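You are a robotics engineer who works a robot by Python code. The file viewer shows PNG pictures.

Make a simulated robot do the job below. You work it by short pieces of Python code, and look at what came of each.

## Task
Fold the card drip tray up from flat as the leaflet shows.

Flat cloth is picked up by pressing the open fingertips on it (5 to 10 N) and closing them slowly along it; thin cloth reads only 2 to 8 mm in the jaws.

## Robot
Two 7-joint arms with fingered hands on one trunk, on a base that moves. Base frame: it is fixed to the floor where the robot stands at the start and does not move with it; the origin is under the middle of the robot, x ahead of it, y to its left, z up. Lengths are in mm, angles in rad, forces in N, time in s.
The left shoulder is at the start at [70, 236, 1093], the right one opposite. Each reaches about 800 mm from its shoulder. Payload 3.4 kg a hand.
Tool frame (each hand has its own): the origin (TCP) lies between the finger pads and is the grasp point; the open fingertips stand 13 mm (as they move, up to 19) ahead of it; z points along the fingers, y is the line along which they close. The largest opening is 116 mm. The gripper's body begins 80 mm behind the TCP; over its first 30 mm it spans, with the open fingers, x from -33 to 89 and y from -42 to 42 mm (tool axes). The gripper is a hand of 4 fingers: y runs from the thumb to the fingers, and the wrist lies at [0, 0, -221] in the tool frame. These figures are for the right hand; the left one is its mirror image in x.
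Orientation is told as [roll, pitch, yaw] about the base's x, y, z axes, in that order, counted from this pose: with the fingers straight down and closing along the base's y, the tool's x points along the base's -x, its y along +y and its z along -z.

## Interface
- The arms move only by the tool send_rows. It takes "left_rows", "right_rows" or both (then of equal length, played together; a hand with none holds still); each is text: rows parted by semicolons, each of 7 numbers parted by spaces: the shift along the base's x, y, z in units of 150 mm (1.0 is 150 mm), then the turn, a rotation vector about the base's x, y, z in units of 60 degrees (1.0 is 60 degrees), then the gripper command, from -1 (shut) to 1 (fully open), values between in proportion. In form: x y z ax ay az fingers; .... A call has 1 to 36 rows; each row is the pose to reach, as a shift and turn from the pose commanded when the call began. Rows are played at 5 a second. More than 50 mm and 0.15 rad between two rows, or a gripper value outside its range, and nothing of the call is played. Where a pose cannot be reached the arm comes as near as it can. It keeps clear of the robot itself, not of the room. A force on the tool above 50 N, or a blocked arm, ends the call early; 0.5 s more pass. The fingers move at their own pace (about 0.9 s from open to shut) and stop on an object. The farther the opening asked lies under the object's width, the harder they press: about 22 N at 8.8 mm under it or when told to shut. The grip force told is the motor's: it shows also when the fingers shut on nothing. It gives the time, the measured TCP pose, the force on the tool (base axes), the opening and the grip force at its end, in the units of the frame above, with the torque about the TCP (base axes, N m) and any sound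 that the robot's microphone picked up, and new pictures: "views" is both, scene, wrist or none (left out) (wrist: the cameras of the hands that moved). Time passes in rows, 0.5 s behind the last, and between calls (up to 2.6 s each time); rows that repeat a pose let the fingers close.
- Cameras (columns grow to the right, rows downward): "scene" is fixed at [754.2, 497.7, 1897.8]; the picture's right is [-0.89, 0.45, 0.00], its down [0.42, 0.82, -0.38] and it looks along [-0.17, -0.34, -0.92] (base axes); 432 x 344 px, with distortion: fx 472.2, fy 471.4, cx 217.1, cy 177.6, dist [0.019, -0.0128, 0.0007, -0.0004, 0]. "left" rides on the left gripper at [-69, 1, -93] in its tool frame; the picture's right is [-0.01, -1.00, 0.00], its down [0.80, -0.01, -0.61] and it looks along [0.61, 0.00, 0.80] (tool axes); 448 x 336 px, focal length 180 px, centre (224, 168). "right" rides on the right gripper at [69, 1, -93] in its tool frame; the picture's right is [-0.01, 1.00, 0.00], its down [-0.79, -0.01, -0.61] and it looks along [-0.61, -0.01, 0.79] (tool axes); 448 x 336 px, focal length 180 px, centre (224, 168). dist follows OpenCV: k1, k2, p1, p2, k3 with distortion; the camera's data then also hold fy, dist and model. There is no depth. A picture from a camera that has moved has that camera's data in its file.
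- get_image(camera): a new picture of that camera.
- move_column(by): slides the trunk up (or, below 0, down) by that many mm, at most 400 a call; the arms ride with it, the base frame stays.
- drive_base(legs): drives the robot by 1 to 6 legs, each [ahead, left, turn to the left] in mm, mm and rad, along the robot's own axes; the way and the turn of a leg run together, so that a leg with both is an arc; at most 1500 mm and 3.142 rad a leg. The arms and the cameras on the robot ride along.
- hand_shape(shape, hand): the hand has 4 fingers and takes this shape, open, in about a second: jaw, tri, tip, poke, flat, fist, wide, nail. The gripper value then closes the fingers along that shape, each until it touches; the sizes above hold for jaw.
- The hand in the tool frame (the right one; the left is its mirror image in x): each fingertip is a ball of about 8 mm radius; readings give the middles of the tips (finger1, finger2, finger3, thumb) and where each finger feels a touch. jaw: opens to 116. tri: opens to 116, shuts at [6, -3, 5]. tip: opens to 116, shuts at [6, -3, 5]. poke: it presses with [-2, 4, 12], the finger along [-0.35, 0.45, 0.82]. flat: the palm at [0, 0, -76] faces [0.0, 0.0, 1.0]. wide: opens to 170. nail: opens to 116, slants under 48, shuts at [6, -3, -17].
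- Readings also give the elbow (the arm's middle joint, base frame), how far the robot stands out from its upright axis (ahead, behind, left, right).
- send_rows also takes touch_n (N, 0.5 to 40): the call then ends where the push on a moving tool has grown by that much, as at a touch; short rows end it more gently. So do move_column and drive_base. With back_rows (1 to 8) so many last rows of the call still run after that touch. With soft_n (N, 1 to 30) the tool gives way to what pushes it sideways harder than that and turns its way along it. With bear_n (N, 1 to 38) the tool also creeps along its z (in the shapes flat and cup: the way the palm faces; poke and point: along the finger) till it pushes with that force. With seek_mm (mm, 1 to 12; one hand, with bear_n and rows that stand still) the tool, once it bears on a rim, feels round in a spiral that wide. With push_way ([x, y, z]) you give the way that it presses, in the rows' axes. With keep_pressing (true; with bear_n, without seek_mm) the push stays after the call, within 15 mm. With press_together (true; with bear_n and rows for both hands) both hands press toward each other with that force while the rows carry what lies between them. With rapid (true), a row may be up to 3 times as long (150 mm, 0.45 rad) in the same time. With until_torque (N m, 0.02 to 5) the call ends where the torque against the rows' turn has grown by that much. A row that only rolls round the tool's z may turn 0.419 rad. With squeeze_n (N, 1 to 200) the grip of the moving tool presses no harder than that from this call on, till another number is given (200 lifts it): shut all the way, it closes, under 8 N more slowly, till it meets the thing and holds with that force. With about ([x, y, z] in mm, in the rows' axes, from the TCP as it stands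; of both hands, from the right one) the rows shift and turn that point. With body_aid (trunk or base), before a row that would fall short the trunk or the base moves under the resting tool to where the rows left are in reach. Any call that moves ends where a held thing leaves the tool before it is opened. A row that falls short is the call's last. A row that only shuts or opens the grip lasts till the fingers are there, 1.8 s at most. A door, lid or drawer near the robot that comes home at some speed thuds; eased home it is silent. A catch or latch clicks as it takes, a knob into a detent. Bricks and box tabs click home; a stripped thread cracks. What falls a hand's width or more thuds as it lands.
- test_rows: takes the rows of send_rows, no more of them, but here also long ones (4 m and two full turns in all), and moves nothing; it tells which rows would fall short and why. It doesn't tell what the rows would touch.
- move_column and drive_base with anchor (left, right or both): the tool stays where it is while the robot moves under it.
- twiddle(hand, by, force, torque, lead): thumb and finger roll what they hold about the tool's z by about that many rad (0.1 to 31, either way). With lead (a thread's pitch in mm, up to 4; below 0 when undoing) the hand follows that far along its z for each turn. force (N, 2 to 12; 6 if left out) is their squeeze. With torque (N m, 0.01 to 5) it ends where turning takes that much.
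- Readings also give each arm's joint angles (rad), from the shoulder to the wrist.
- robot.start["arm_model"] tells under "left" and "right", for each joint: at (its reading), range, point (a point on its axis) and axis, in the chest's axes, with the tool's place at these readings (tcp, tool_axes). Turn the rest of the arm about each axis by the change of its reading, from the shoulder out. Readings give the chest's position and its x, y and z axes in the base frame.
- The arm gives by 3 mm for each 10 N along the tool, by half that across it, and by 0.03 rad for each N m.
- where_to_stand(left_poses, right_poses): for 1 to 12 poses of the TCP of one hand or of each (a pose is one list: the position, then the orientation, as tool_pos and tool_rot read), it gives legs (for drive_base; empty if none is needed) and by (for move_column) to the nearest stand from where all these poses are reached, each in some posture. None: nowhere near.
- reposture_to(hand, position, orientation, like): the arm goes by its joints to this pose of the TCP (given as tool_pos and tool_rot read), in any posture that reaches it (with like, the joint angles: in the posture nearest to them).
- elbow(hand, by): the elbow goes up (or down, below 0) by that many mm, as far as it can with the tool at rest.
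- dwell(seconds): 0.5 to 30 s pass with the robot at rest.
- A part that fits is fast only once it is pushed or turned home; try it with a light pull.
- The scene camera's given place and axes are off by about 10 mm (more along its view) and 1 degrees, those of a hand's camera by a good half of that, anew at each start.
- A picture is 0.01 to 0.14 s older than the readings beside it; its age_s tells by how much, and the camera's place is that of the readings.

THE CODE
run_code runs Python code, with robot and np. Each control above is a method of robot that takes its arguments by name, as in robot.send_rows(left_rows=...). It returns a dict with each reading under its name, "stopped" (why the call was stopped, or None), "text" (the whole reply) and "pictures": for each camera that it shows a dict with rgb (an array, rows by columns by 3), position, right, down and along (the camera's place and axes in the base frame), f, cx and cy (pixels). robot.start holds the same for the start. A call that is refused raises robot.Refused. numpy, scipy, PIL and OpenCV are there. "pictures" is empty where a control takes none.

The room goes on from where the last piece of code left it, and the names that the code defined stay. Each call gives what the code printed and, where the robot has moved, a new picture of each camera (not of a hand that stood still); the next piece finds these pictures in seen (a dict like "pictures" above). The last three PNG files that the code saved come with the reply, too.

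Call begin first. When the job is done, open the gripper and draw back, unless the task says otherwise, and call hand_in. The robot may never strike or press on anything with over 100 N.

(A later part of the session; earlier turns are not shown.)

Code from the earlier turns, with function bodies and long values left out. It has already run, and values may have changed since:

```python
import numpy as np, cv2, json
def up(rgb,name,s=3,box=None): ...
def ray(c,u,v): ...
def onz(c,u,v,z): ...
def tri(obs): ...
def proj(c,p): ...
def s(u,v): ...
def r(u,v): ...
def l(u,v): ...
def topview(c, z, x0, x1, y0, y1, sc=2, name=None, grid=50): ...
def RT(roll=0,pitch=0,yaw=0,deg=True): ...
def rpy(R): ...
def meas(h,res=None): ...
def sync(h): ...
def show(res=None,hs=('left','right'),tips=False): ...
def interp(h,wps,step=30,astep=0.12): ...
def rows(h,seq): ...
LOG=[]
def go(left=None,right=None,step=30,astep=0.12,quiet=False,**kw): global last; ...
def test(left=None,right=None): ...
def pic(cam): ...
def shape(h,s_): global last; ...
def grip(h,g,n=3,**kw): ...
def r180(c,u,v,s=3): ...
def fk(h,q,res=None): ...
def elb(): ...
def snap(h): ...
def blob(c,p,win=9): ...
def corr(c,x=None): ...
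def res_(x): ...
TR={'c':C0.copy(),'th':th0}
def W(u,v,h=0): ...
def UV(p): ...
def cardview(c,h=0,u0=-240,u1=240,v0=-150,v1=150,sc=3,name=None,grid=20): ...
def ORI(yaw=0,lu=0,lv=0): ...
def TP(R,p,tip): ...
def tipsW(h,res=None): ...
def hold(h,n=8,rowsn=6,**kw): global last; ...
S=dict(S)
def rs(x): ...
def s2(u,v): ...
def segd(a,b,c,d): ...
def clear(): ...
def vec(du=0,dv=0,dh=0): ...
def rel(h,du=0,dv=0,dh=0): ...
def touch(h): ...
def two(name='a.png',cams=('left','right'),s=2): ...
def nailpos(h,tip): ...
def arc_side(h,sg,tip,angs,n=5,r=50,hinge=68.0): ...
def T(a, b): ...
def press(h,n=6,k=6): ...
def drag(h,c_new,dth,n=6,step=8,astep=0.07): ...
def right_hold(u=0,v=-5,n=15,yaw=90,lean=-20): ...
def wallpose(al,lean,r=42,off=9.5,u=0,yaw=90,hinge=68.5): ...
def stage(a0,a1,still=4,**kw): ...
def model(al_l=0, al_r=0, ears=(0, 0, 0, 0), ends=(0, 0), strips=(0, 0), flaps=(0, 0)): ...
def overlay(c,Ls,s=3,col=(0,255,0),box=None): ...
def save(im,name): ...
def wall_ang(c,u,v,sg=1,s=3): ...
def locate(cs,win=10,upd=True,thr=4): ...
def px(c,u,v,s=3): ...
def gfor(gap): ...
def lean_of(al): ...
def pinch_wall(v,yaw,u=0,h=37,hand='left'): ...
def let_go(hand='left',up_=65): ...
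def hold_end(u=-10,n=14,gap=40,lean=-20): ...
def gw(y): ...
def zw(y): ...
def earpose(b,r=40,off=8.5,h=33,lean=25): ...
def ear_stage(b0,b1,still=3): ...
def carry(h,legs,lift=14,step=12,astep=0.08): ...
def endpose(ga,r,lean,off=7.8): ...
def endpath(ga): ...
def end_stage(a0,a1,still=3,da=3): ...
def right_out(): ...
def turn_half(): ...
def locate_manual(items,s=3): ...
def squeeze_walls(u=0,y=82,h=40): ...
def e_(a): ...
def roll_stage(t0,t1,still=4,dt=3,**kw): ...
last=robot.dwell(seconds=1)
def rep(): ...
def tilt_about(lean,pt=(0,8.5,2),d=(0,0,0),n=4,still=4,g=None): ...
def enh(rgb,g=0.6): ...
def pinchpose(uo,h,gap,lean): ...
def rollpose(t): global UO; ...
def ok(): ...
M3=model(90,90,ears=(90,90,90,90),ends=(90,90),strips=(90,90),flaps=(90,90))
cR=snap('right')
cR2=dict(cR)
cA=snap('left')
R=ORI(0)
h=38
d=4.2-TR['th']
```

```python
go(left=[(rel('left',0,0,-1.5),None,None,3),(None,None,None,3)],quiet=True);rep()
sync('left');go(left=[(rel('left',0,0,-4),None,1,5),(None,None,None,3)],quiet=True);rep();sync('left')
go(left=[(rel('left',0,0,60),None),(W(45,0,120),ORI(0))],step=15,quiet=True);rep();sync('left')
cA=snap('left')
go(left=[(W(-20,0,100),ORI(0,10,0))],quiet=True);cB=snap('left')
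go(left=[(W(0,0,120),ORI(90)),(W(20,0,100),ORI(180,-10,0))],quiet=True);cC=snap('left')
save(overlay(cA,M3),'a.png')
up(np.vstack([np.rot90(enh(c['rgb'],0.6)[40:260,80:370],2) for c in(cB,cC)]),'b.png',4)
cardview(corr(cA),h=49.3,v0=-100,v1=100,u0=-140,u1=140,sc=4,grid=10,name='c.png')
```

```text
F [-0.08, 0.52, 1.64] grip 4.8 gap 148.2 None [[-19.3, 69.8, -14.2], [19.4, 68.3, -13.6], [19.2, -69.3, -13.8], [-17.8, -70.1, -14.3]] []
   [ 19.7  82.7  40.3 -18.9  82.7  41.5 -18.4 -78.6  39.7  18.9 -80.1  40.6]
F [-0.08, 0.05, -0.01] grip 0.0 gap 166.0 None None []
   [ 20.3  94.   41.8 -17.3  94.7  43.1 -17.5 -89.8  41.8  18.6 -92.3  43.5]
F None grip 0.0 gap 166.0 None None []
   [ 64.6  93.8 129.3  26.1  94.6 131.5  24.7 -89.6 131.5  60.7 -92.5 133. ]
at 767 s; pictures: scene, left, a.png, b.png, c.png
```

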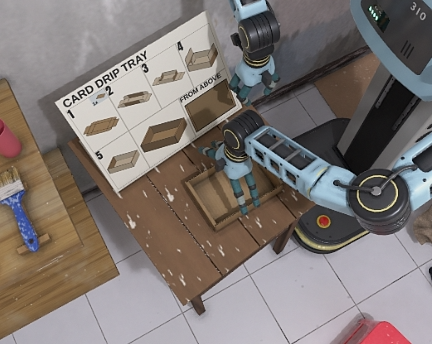

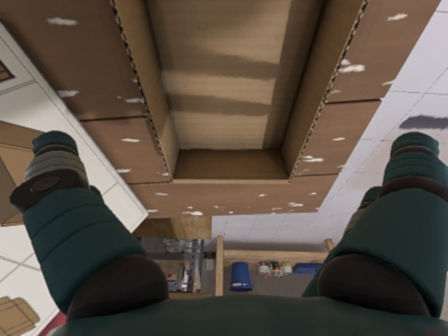

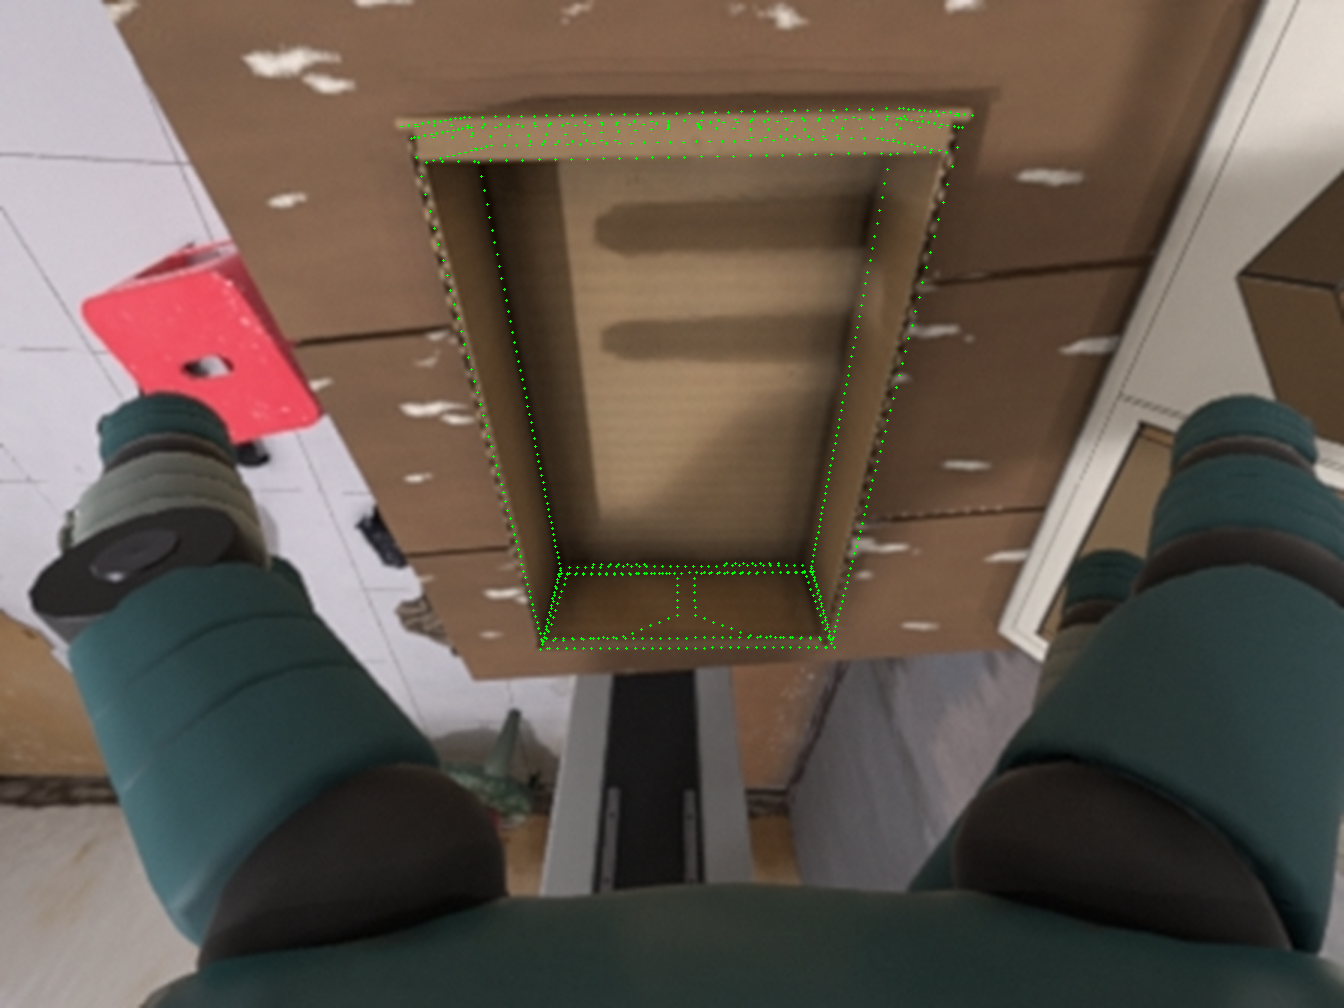

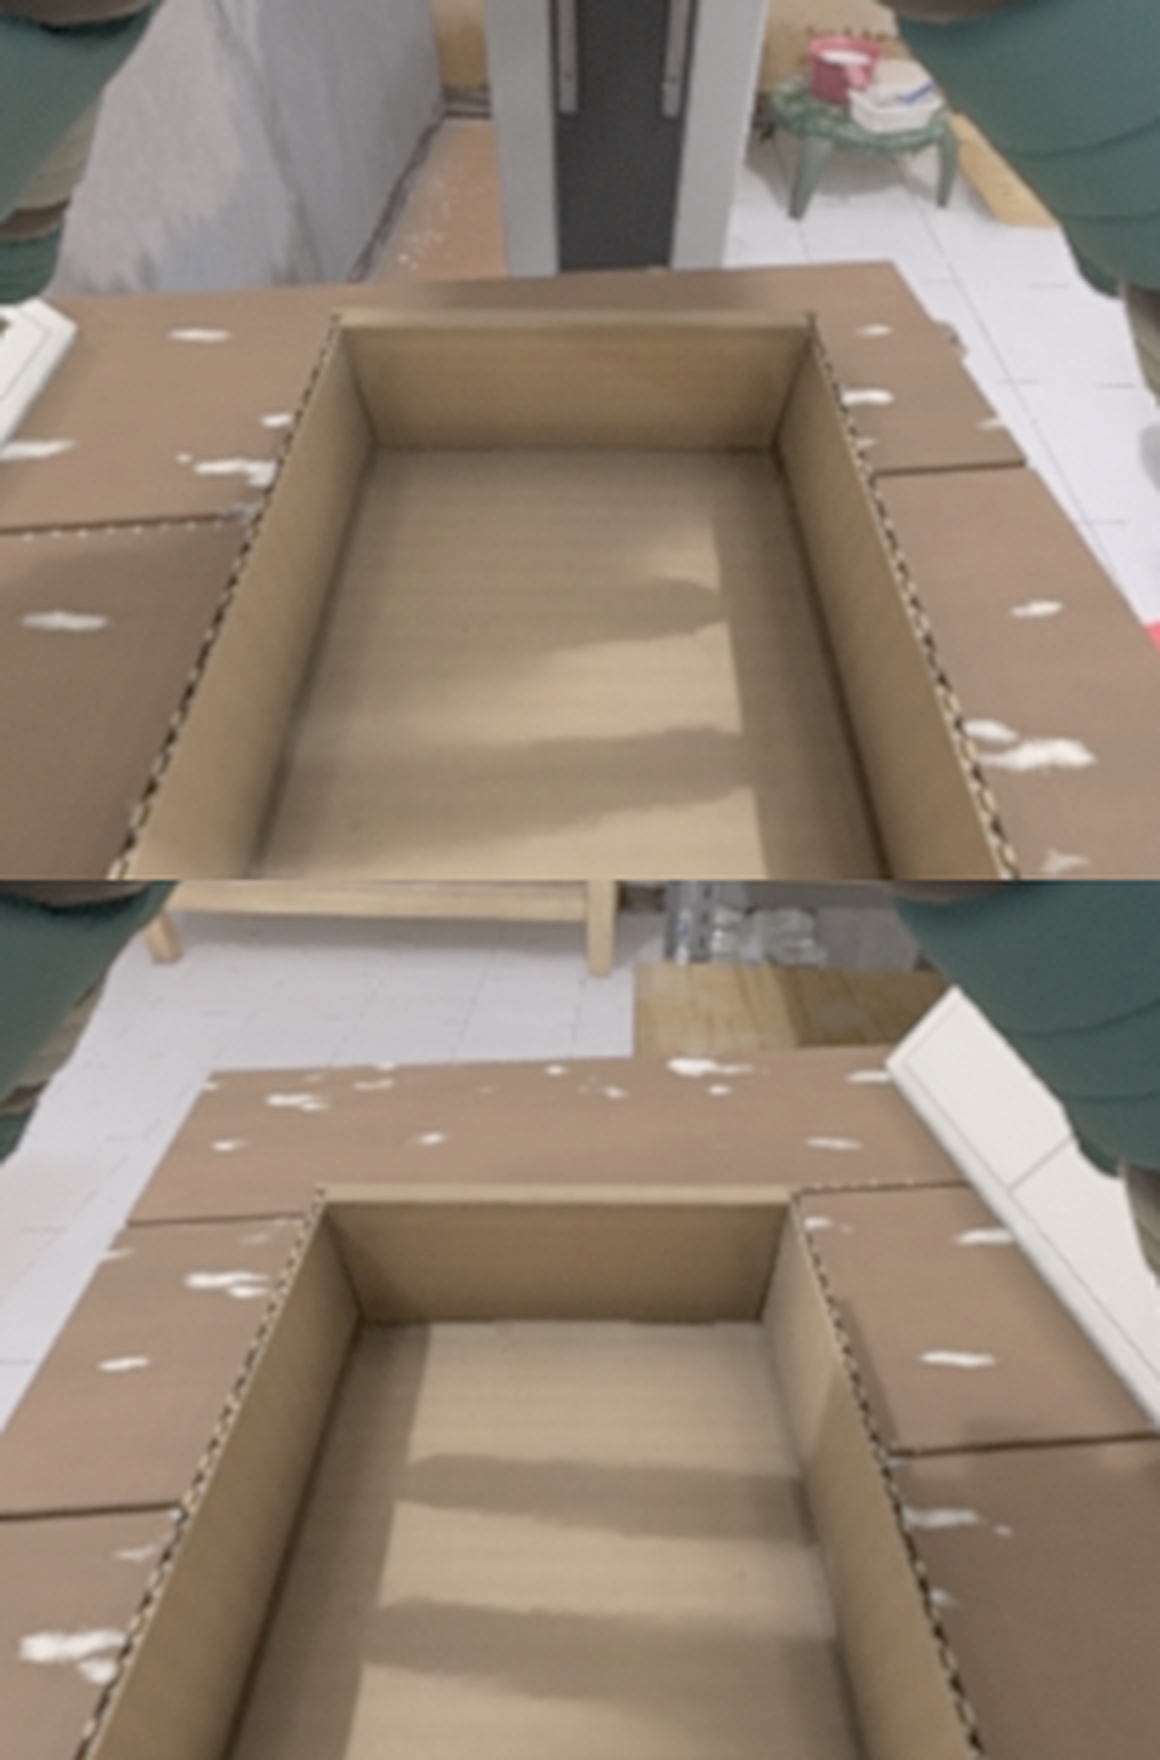

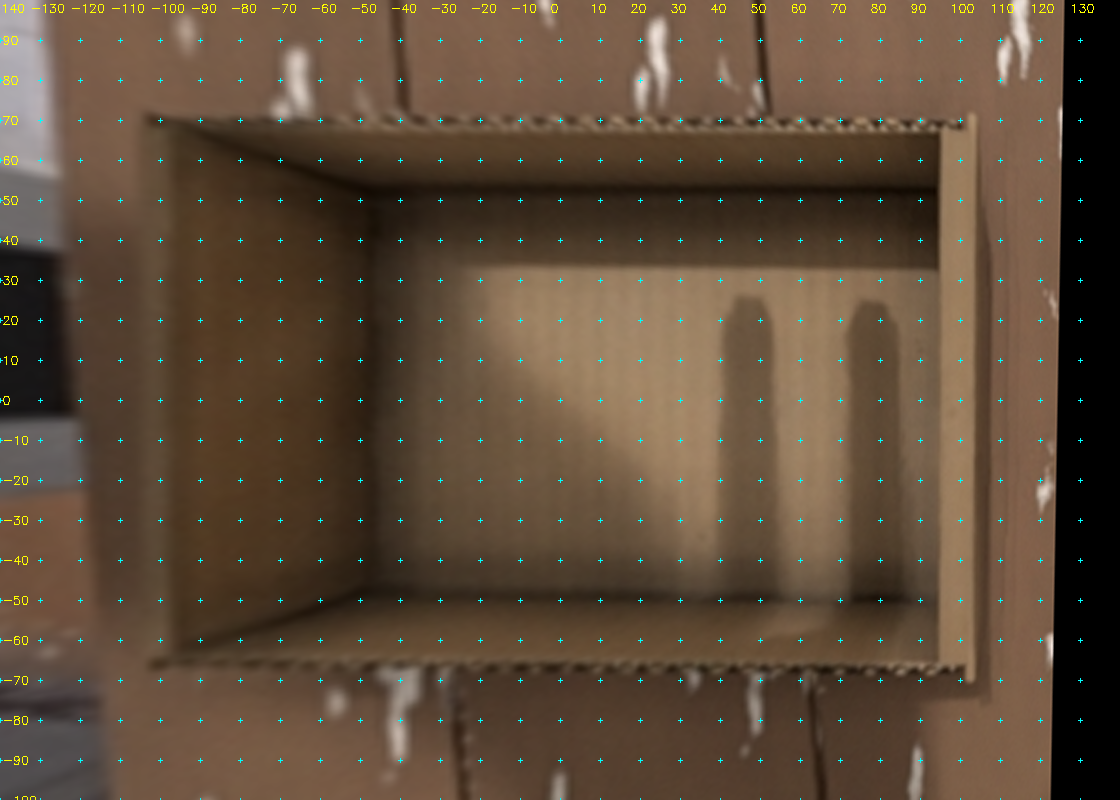

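```python
sync('left');sync('right')
go(left=[(W(0,30,190),ORI(120)),([440,400,980],RT(0,0,60))],quiet=True)
shape('left','jaw');grip('left',1,3,squeeze_n=200)
go(right=[([380,-10,980],RT(0,0,95),1),(None,None,1,5)],quiet=True);clear()
last=robot.dwell(seconds=15);show();print([l_ for l_ in last['text'].split('\n') if 'heard' in l_])
cS=snap('scene')
up(np.hstack([S['rgb'],cS['rgb']]),'a.png',2)
save(overlay(cS,M3,s=6,box=(160,130,310,250)),'b.png')
print([ (i,[l_ for l_ in t.split('\n') if 'heard' in l_]) for i,t in enumerate(LOG) if 'heard' in t])
```

```text
jaw [[-19.4, 66.9, 4.4], [18.8, 66.8, 3.9], [18.8, -66.6, 4.7], [-17.5, -66.1, 3.6]] 114.8
left 1 [[-19.1, 66.1, 4.4], [18.5, 65.7, 3.4], [19.0, -65.9, 4.5], [-19.0, -65.4, 5.1]] gap 115.2 grip 0.1
right arm axis to leaflet top: 196
t 790.4 stopped: None []
  left [438.1, 399.7, 980.3] [ 0.2  0.3 59.6] F [-0.9, -0.2, -0.1] gap 115.2 grip 0.0 q [1.64, 1.35, -1.73, 2.28, -1.61, 1.49, 0.41]
  right [380.0, -10.7, 978.8] [-0.3 -0.2 95.1] F [1.1, -0.9, -0.5] gap 115.1 grip 0.0 q [1.9, 0.9, -1.98, 2.45, -1.56, 1.32, 1.42]
[]
[(199, ['heard: click, click, click, click']), (201, ['heard: click, click']), (233, ['heard: click, click'])]
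at 790 s; pictures: scene, right, left, a.png, b.png
```

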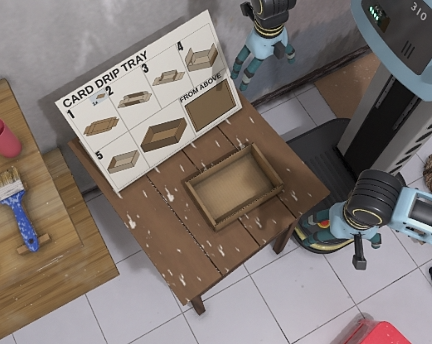

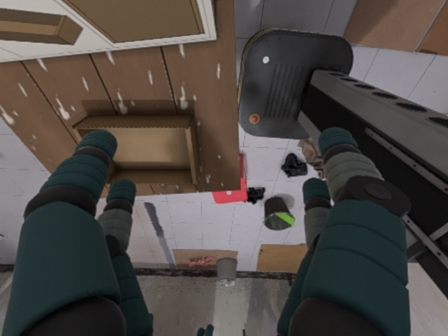

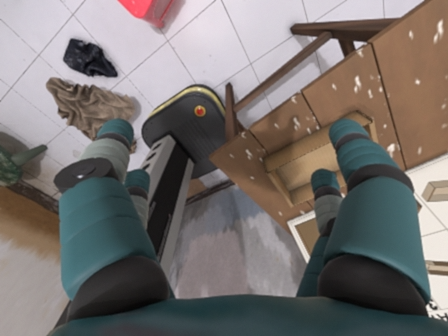

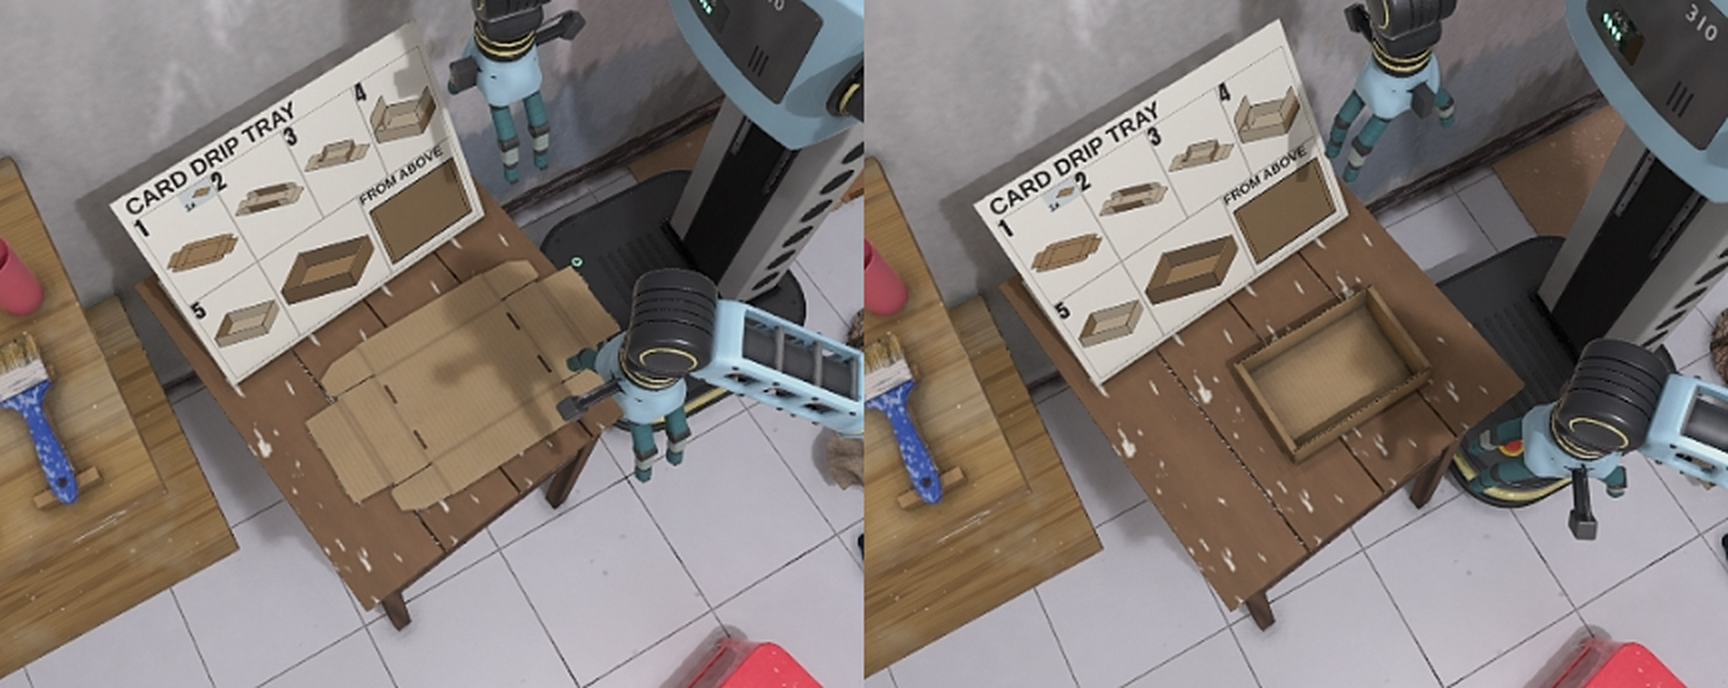

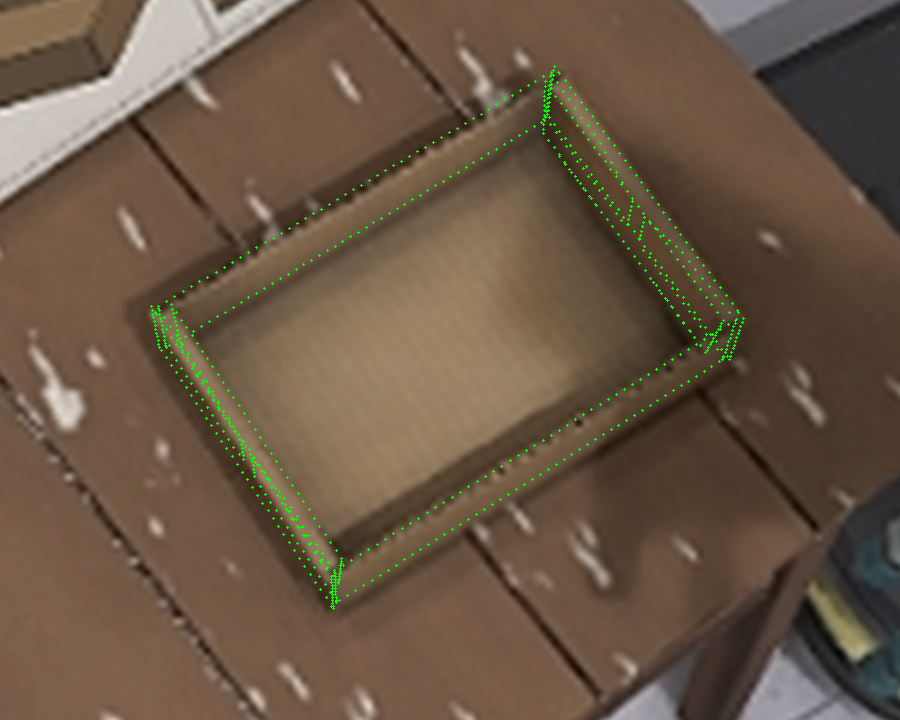

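Request:
hand_in()

```text
Handed in.
```

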